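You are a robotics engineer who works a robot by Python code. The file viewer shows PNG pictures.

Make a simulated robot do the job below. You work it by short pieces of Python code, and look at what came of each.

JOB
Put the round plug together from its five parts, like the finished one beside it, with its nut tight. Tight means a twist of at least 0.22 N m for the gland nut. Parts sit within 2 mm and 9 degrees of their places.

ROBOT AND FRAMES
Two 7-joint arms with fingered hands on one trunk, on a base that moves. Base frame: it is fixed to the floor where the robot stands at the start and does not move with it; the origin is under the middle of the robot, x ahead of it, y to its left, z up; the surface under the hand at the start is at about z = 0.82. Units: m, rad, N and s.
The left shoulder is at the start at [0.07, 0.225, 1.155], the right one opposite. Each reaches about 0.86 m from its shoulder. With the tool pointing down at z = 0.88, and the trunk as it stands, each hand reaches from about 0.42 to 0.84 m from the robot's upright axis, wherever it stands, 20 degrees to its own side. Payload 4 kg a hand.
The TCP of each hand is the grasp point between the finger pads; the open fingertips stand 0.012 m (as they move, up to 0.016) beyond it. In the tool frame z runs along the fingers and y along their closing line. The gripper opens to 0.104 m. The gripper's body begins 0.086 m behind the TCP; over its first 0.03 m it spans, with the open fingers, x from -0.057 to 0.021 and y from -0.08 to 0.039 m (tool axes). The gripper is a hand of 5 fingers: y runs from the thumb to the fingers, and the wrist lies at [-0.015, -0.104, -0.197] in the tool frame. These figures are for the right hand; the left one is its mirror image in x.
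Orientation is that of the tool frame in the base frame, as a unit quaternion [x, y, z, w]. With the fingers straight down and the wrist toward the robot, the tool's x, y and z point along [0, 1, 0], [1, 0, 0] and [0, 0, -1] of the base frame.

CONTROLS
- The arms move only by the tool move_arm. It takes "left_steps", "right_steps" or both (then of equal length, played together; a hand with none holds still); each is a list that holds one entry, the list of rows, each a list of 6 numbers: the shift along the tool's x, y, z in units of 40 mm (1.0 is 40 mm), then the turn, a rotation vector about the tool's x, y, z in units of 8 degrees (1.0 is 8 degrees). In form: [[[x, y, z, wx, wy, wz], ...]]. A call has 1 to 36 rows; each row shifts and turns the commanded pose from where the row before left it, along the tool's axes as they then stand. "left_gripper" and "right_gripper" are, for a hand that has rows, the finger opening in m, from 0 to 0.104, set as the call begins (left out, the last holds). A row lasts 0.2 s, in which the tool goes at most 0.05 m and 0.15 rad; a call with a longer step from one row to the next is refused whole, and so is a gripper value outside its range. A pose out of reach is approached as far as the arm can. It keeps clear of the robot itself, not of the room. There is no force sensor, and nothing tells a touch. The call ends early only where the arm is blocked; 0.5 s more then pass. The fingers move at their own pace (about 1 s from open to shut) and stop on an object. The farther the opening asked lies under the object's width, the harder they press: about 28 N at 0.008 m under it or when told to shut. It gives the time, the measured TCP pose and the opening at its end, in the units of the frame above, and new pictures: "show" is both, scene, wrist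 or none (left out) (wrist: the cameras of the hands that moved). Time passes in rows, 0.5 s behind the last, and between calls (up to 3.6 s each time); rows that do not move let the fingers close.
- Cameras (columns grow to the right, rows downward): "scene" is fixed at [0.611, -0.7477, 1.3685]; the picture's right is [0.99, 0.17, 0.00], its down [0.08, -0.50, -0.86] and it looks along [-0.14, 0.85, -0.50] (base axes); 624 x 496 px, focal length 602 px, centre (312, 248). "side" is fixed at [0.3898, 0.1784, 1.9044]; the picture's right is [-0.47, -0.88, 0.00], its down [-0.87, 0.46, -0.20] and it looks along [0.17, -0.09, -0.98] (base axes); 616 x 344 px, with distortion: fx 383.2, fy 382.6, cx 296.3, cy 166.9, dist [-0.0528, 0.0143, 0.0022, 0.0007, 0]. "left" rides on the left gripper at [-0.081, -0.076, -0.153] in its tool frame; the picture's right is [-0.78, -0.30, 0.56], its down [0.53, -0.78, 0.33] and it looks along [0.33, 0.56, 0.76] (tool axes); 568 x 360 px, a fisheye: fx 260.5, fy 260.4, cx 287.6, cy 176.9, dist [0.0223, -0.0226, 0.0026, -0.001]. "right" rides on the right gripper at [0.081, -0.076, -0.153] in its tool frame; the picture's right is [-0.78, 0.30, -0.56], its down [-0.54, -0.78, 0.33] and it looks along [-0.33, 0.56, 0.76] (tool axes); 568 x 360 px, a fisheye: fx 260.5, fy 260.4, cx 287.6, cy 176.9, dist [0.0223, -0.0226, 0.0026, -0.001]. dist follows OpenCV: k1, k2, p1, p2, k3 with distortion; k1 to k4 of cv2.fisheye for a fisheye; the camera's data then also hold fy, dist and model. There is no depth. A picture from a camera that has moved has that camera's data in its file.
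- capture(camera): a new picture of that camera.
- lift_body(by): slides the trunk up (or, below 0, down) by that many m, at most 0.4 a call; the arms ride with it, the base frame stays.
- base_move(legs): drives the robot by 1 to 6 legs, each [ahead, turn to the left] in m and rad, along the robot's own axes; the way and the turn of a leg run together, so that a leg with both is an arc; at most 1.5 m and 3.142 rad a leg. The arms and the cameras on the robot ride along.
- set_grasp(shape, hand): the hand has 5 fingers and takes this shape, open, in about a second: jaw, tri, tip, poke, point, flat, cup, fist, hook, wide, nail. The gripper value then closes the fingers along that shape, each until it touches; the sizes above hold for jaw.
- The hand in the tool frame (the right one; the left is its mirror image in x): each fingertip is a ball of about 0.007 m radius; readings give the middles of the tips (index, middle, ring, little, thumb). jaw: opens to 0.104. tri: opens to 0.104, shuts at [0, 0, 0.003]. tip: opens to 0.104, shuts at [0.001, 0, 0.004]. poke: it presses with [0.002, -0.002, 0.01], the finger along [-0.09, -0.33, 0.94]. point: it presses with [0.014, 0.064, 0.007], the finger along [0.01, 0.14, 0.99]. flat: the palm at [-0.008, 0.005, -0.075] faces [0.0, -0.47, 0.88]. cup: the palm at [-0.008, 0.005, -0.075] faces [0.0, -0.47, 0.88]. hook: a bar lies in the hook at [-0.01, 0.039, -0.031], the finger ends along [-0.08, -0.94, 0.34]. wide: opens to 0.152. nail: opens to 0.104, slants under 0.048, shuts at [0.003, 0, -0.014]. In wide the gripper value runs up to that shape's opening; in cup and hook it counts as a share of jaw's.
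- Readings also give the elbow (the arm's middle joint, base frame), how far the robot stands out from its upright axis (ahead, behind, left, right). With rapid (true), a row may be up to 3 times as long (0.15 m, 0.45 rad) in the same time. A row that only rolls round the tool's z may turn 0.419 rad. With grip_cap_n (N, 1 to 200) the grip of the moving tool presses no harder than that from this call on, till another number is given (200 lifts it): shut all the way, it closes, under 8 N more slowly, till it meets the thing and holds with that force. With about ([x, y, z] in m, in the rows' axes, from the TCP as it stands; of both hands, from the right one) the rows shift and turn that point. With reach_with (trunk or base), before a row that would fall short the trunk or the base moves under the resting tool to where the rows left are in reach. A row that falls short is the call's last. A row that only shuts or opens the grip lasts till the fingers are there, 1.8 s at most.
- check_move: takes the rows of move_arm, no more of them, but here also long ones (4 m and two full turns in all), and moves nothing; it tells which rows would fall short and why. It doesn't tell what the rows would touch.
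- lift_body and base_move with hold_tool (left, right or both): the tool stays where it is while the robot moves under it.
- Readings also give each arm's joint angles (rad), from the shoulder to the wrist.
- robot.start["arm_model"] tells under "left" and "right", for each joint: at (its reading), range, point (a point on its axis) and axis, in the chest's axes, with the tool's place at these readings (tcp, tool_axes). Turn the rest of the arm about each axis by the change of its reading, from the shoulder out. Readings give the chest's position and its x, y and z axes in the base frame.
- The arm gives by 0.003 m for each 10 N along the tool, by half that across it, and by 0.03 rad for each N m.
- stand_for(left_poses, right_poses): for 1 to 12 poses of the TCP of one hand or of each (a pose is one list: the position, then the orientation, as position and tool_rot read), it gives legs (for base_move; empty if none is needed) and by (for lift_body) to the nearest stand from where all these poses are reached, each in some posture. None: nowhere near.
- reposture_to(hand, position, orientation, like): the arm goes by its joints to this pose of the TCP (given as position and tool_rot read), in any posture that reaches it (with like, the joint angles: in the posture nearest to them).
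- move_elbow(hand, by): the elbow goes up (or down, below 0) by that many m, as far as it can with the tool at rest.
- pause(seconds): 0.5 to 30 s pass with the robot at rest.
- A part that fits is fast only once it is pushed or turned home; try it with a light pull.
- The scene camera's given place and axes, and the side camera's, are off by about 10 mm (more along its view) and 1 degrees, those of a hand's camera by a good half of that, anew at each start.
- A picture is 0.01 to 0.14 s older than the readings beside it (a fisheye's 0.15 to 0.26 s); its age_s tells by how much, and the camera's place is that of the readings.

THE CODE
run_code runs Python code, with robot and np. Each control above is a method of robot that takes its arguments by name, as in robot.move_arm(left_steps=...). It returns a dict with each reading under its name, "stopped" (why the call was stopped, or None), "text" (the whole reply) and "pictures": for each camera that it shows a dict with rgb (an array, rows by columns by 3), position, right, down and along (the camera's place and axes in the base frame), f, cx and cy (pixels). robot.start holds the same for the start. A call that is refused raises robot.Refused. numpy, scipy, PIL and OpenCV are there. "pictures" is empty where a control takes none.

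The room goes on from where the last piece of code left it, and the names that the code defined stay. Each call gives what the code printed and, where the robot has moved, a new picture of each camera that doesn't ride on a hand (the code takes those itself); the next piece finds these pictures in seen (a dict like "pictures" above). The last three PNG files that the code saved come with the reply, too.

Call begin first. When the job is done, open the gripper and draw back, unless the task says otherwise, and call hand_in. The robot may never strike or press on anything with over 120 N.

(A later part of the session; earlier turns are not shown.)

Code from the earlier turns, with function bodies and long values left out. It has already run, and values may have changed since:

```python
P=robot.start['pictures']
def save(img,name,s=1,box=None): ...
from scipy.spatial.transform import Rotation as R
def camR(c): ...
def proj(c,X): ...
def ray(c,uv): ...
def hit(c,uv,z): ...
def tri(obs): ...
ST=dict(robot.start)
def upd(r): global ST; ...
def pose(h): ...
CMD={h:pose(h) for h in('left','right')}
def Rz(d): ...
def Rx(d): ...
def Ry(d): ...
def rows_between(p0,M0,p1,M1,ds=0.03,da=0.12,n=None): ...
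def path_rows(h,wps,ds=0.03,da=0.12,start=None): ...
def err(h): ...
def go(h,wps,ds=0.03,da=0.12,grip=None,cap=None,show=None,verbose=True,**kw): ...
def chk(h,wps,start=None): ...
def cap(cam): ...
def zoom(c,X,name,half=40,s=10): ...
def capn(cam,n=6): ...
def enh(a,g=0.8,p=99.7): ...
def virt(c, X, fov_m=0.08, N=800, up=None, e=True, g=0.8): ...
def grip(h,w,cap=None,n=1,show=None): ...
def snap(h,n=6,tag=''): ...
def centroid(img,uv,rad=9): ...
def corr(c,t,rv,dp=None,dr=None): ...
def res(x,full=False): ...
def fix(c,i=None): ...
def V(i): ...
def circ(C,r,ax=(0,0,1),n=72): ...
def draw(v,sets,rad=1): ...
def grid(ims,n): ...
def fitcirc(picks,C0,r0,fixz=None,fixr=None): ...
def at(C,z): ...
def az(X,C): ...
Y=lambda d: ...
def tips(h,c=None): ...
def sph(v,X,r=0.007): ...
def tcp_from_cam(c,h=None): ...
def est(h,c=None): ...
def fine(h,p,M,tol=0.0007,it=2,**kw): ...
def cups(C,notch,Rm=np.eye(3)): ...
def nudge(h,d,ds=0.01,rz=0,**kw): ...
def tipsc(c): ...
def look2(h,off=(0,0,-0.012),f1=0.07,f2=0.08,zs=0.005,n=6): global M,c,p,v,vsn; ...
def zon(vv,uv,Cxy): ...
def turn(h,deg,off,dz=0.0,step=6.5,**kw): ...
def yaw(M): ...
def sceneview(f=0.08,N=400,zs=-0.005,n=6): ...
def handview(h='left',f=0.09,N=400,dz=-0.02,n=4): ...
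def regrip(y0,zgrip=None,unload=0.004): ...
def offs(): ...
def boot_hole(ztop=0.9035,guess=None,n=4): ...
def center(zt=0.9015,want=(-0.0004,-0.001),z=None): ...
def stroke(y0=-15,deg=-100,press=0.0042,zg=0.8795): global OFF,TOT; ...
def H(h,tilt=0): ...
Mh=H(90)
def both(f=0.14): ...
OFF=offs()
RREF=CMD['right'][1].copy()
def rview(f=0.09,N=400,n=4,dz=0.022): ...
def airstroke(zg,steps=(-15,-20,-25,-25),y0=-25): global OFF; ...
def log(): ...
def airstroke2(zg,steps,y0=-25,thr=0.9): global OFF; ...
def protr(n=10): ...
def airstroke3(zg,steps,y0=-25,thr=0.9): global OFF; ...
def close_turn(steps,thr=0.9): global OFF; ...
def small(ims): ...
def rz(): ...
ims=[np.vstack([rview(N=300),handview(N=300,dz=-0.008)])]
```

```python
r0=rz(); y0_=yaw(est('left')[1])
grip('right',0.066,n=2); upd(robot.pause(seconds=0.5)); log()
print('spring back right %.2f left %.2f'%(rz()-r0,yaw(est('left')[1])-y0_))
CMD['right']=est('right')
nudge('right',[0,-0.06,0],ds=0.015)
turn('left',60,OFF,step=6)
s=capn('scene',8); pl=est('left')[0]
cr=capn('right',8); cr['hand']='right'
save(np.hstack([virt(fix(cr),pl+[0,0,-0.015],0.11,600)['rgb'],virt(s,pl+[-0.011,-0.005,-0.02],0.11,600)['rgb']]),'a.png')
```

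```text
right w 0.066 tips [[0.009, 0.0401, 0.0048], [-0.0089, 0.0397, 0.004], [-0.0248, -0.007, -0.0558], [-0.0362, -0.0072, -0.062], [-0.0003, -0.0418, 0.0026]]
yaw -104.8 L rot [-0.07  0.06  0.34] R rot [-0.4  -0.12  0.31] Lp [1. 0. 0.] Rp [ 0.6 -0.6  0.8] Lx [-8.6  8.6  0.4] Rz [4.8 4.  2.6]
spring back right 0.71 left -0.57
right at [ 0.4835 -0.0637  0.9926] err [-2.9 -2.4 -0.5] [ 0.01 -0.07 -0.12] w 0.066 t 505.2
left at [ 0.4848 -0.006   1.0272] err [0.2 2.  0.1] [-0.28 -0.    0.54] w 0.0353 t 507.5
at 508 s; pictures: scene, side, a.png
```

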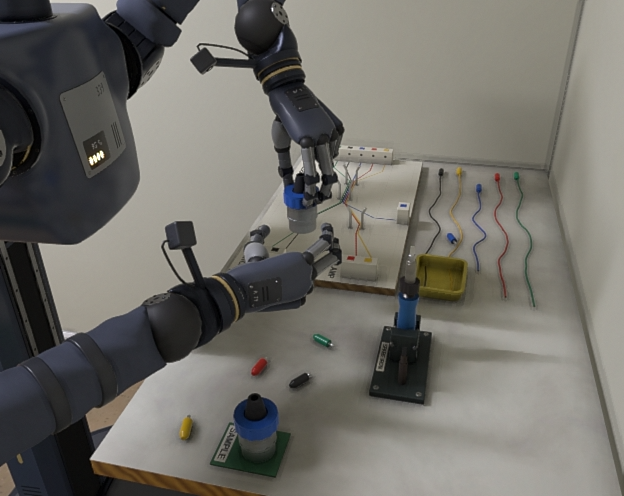

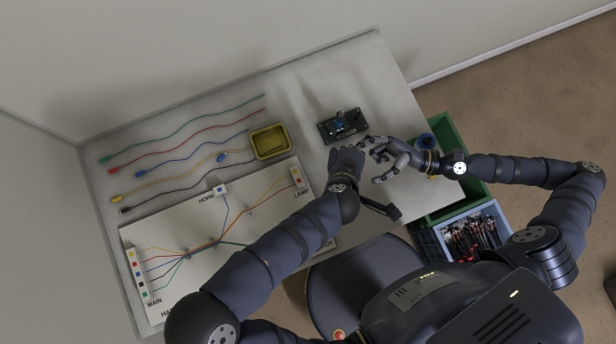

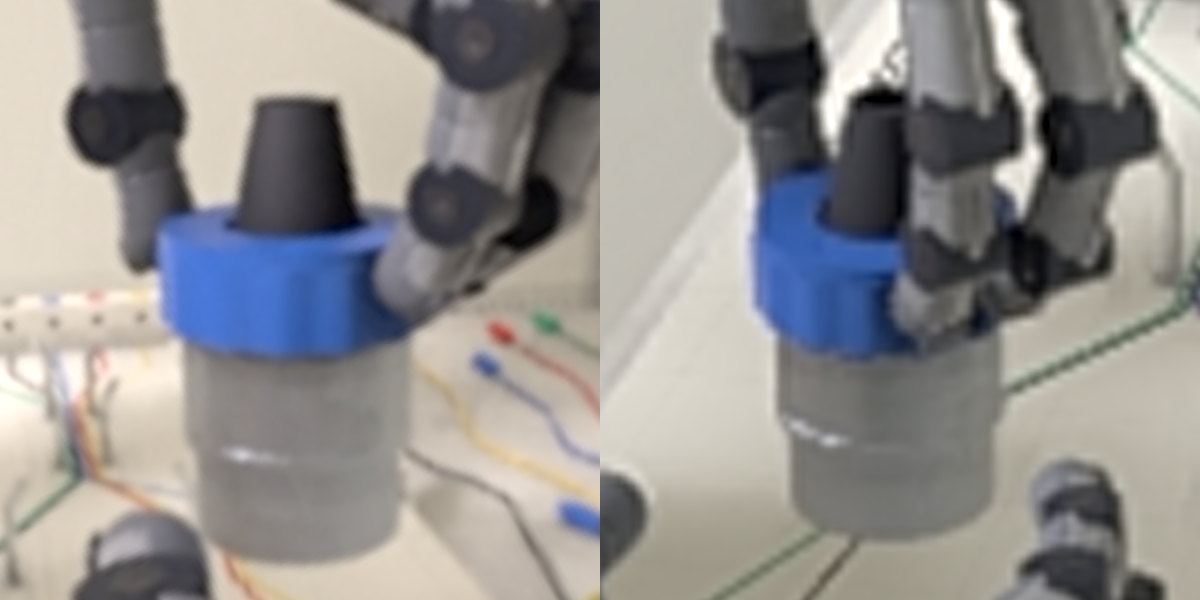

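```python
go('right',[([0.485,-0.13,1.01],Mh),([0.49,-0.19,1.08],H(90,15)),([0.50,-0.25,1.15],H(90,35))]); print(ST['right_elbow'])
CMD['left']=est('left')
PUT=np.array([0.43,0.003])
Ls=[([0.46,0.0,0.96],Y(-55)),([PUT[0],PUT[1],0.92],Y(-60)),([PUT[0],PUT[1],0.872],Y(-60))]
rr=chk('left',Ls)
if rr['text'].startswith('every'):
    go('left',Ls[:2],ds=0.015); fine('left',[PUT[0],PUT[1],0.883],Y(-60),tol=0.001,it=1,ds=0.008)
    s=capn('scene',8); pl=est('left')[0]
    save(np.hstack([handview(N=500,f=0.11),virt(s,pl+[-0.011,-0.005,-0.03],0.11,500)['rgb']]),'a.png')
```

```text
right at [ 0.4995 -0.2492  1.1501] err [-0.5  0.8  0.1] [-0.09  0.04 -0.07] w 0.066 t 510.2
[0.1441, -0.5553, 1.1261]
every row is in reach
left fingertips at the last pose, as now bent (base frame): [[0.436, -0.022, 0.868], [0.451, -0.014, 0.868], [0.45, 0.021, 0.937], [0.459, 0.027, 0.943], [0.415, 0.031, 0.87]]
left at [0.4305 0.005  0.9205] err [0.5 2.  0.5] [ 0.28 -0.16  0.13] w 0.0353 t 512.3
left fine err [-0.   0.9 -0. ] 0.26 n 1 t 514.3
at 514 s; pictures: scene, side, a.png
```

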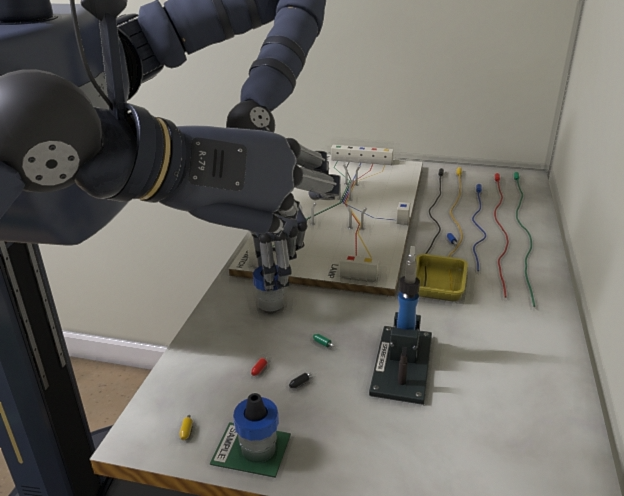

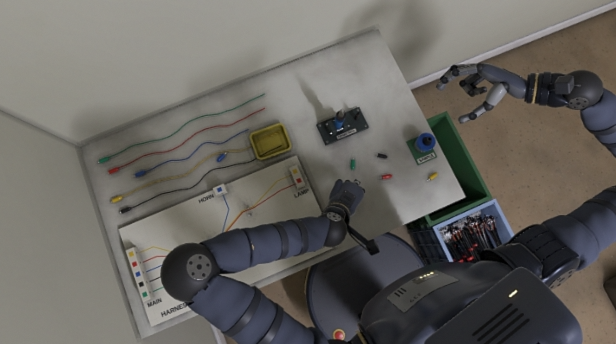

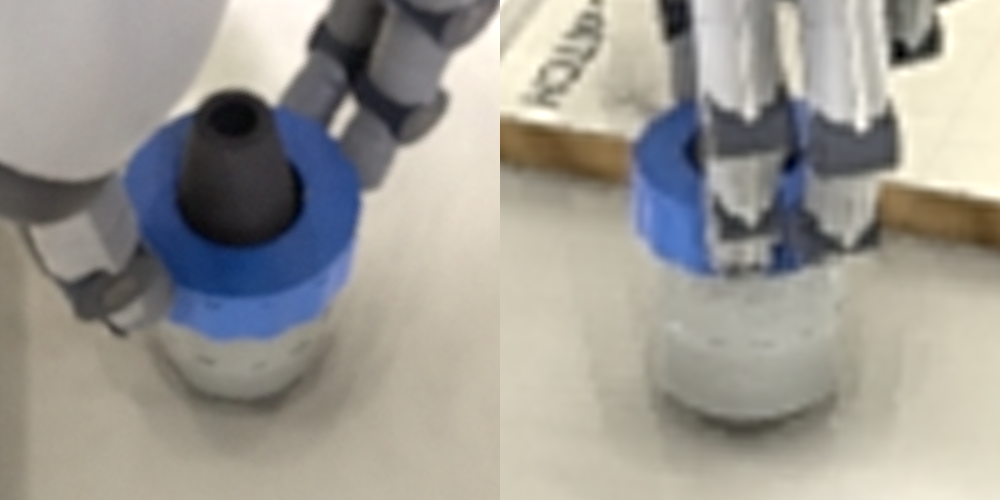

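```python
for i in range(6):
    z0=est('left')[0][2]
    nudge('left',[0,0,-0.002],ds=0.001,verbose=False)
    pe=est('left')[0]; print('z',pe[2].round(4),'dz',round((pe[2]-z0)*1000,1),'lag',round((pe[2]-CMD['left'][0][2])*1000,1))
    if pe[2]-CMD['left'][0][2]>0.0018 and z0-pe[2]<0.0008: break
nudge('left',[0,0,0.001],verbose=False)
grip('left',0.0,cap=6,n=2)
grip('left',0.066,n=2)
nudge('left',[0,0,0.06],ds=0.012)
snap('left',8)
go('left',[([0.50,0.085,0.96],Y(-10)),([0.506,0.086,0.925],Y(0))]); snap('left',8)
s=capn('scene',10)
vv=[virt(V(-2),[PUT[0],PUT[1],0.87],0.1,500),virt(V(-1),[PUT[0],PUT[1],0.88],0.07,500,up=np.array([1.,0,0])),virt(s,[PUT[0]-0.011,PUT[1]-0.005,0.855],0.11,500)]
save(grid([x['rgb'] for x in vv],3),'a.png')
```

```text
z 0.8815 dz -1.4 lag 0.5
z 0.8795 dz -2.1 lag 0.5
z 0.878 dz -1.4 lag 1.0
z 0.8775 dz -0.5 lag 2.5
left w 0.0402 tips [[-0.0079, 0.0265, 0.0039], [0.0074, 0.026, 0.0044], [0.026, -0.0049, -0.0649], [0.0375, -0.006, -0.0705], [-0.0013, -0.0318, 0.0026]]
left w 0.067 tips [[-0.008, 0.0397, 0.0039], [0.0078, 0.04, 0.0043], [0.0247, -0.0068, -0.0557], [0.036, -0.0081, -0.0637], [-0.0001, -0.0412, 0.0028]]
left at [0.4298 0.0051 0.9357] err [-0.2  2.1 -0.3] [ 0.25 -0.05 -0.09] w 0.067 t 521.4
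view 71 left err [ 0.4  2.3 -0.6] [ 0.25 -0.05 -0.09] elbow [0.4093, 0.3543, 1.3132]
left at [0.5047 0.0849 0.9237] err [-1.3 -1.1 -1.3] [ 0.    0.16 -0.16] w 0.067 t 524.3
view 72 left err [-0.6  0.1  0.5] [ 0.    0.16 -0.32] elbow [0.4172, 0.3601, 1.2939]
at 525 s; pictures: scene, side, a.png
```

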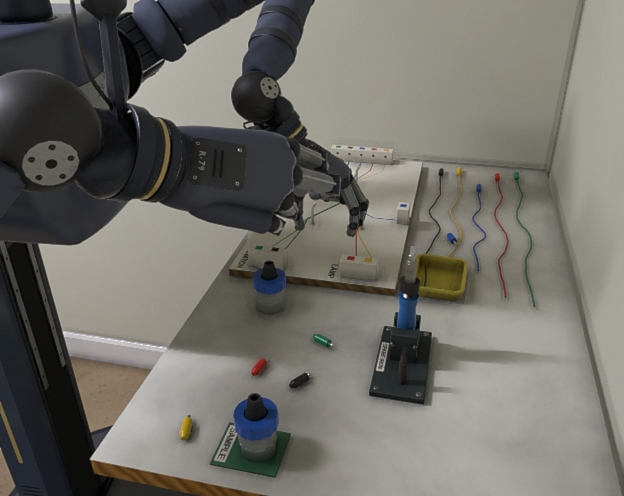

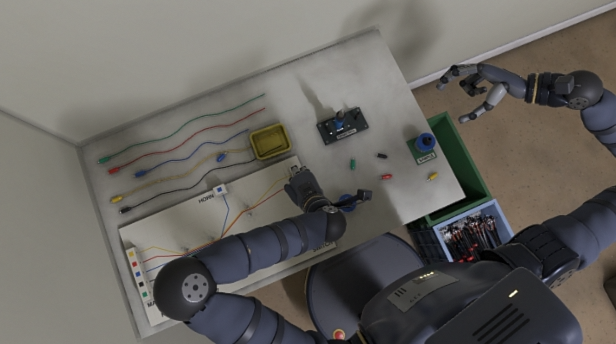

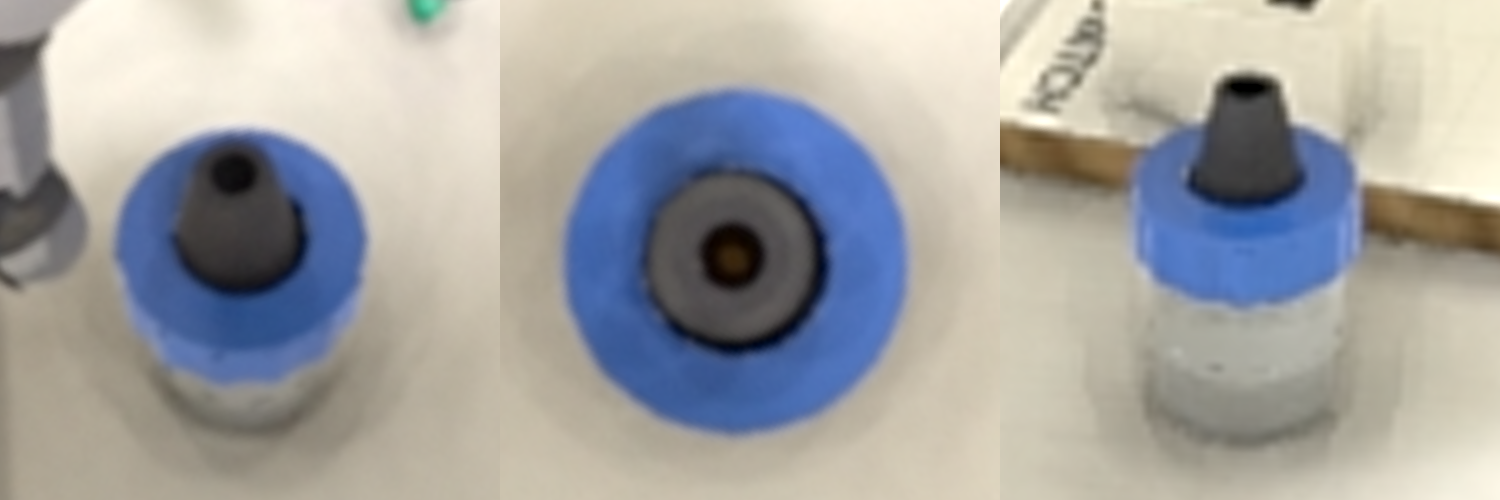

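```python
go('left',[([0.53,0.14,1.02],Y(0)),([0.58,0.30,1.10],Y(0))],grip=0.09)
go('right',[([0.48,-0.33,1.20],H(85,45))],grip=0.09)
upd(robot.pause(seconds=2))
s=capn('scene',6)
save(np.hstack([P['scene']['rgb'][130:496,150:600],s['rgb'][130:496,150:600]]),'a.png',1.7)
```

```text
left at [0.5798 0.3002 1.1015] err [-0.2  0.2  1.5] [ 0.    0.   -0.32] w 0.0912 t 527.5
right at [ 0.4793 -0.3281  1.1989] err [-0.7  1.9 -1.1] [ 0.21 -0.08 -0.12] w 0.0895 t 528.8
at 531 s; pictures: scene, side, a.png
```

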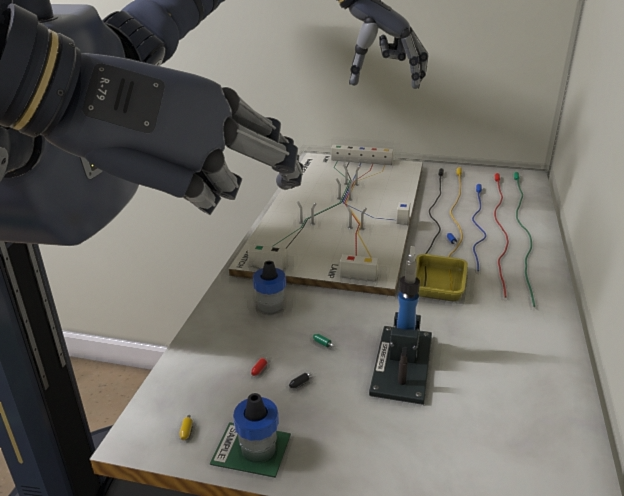

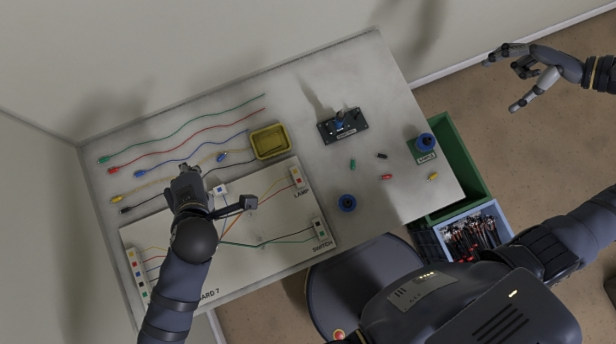

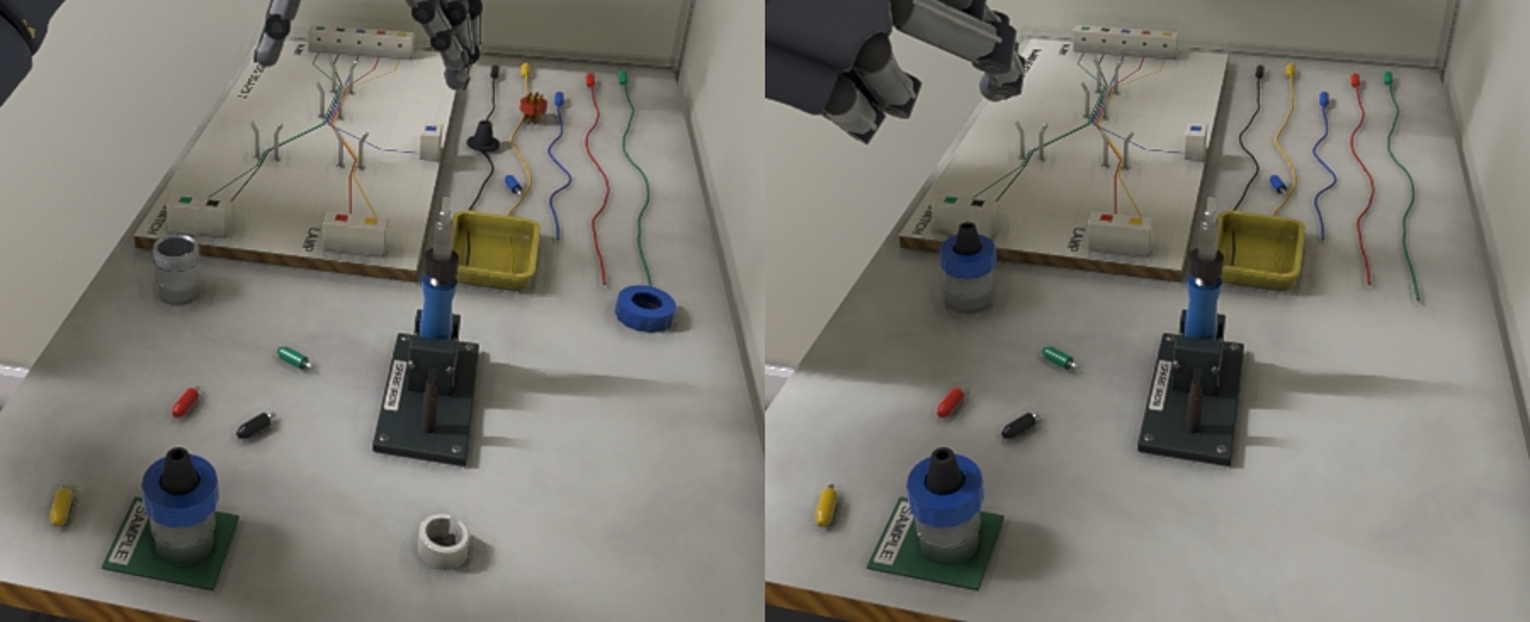

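Request:
hand_in()

```text
Handed in.
```

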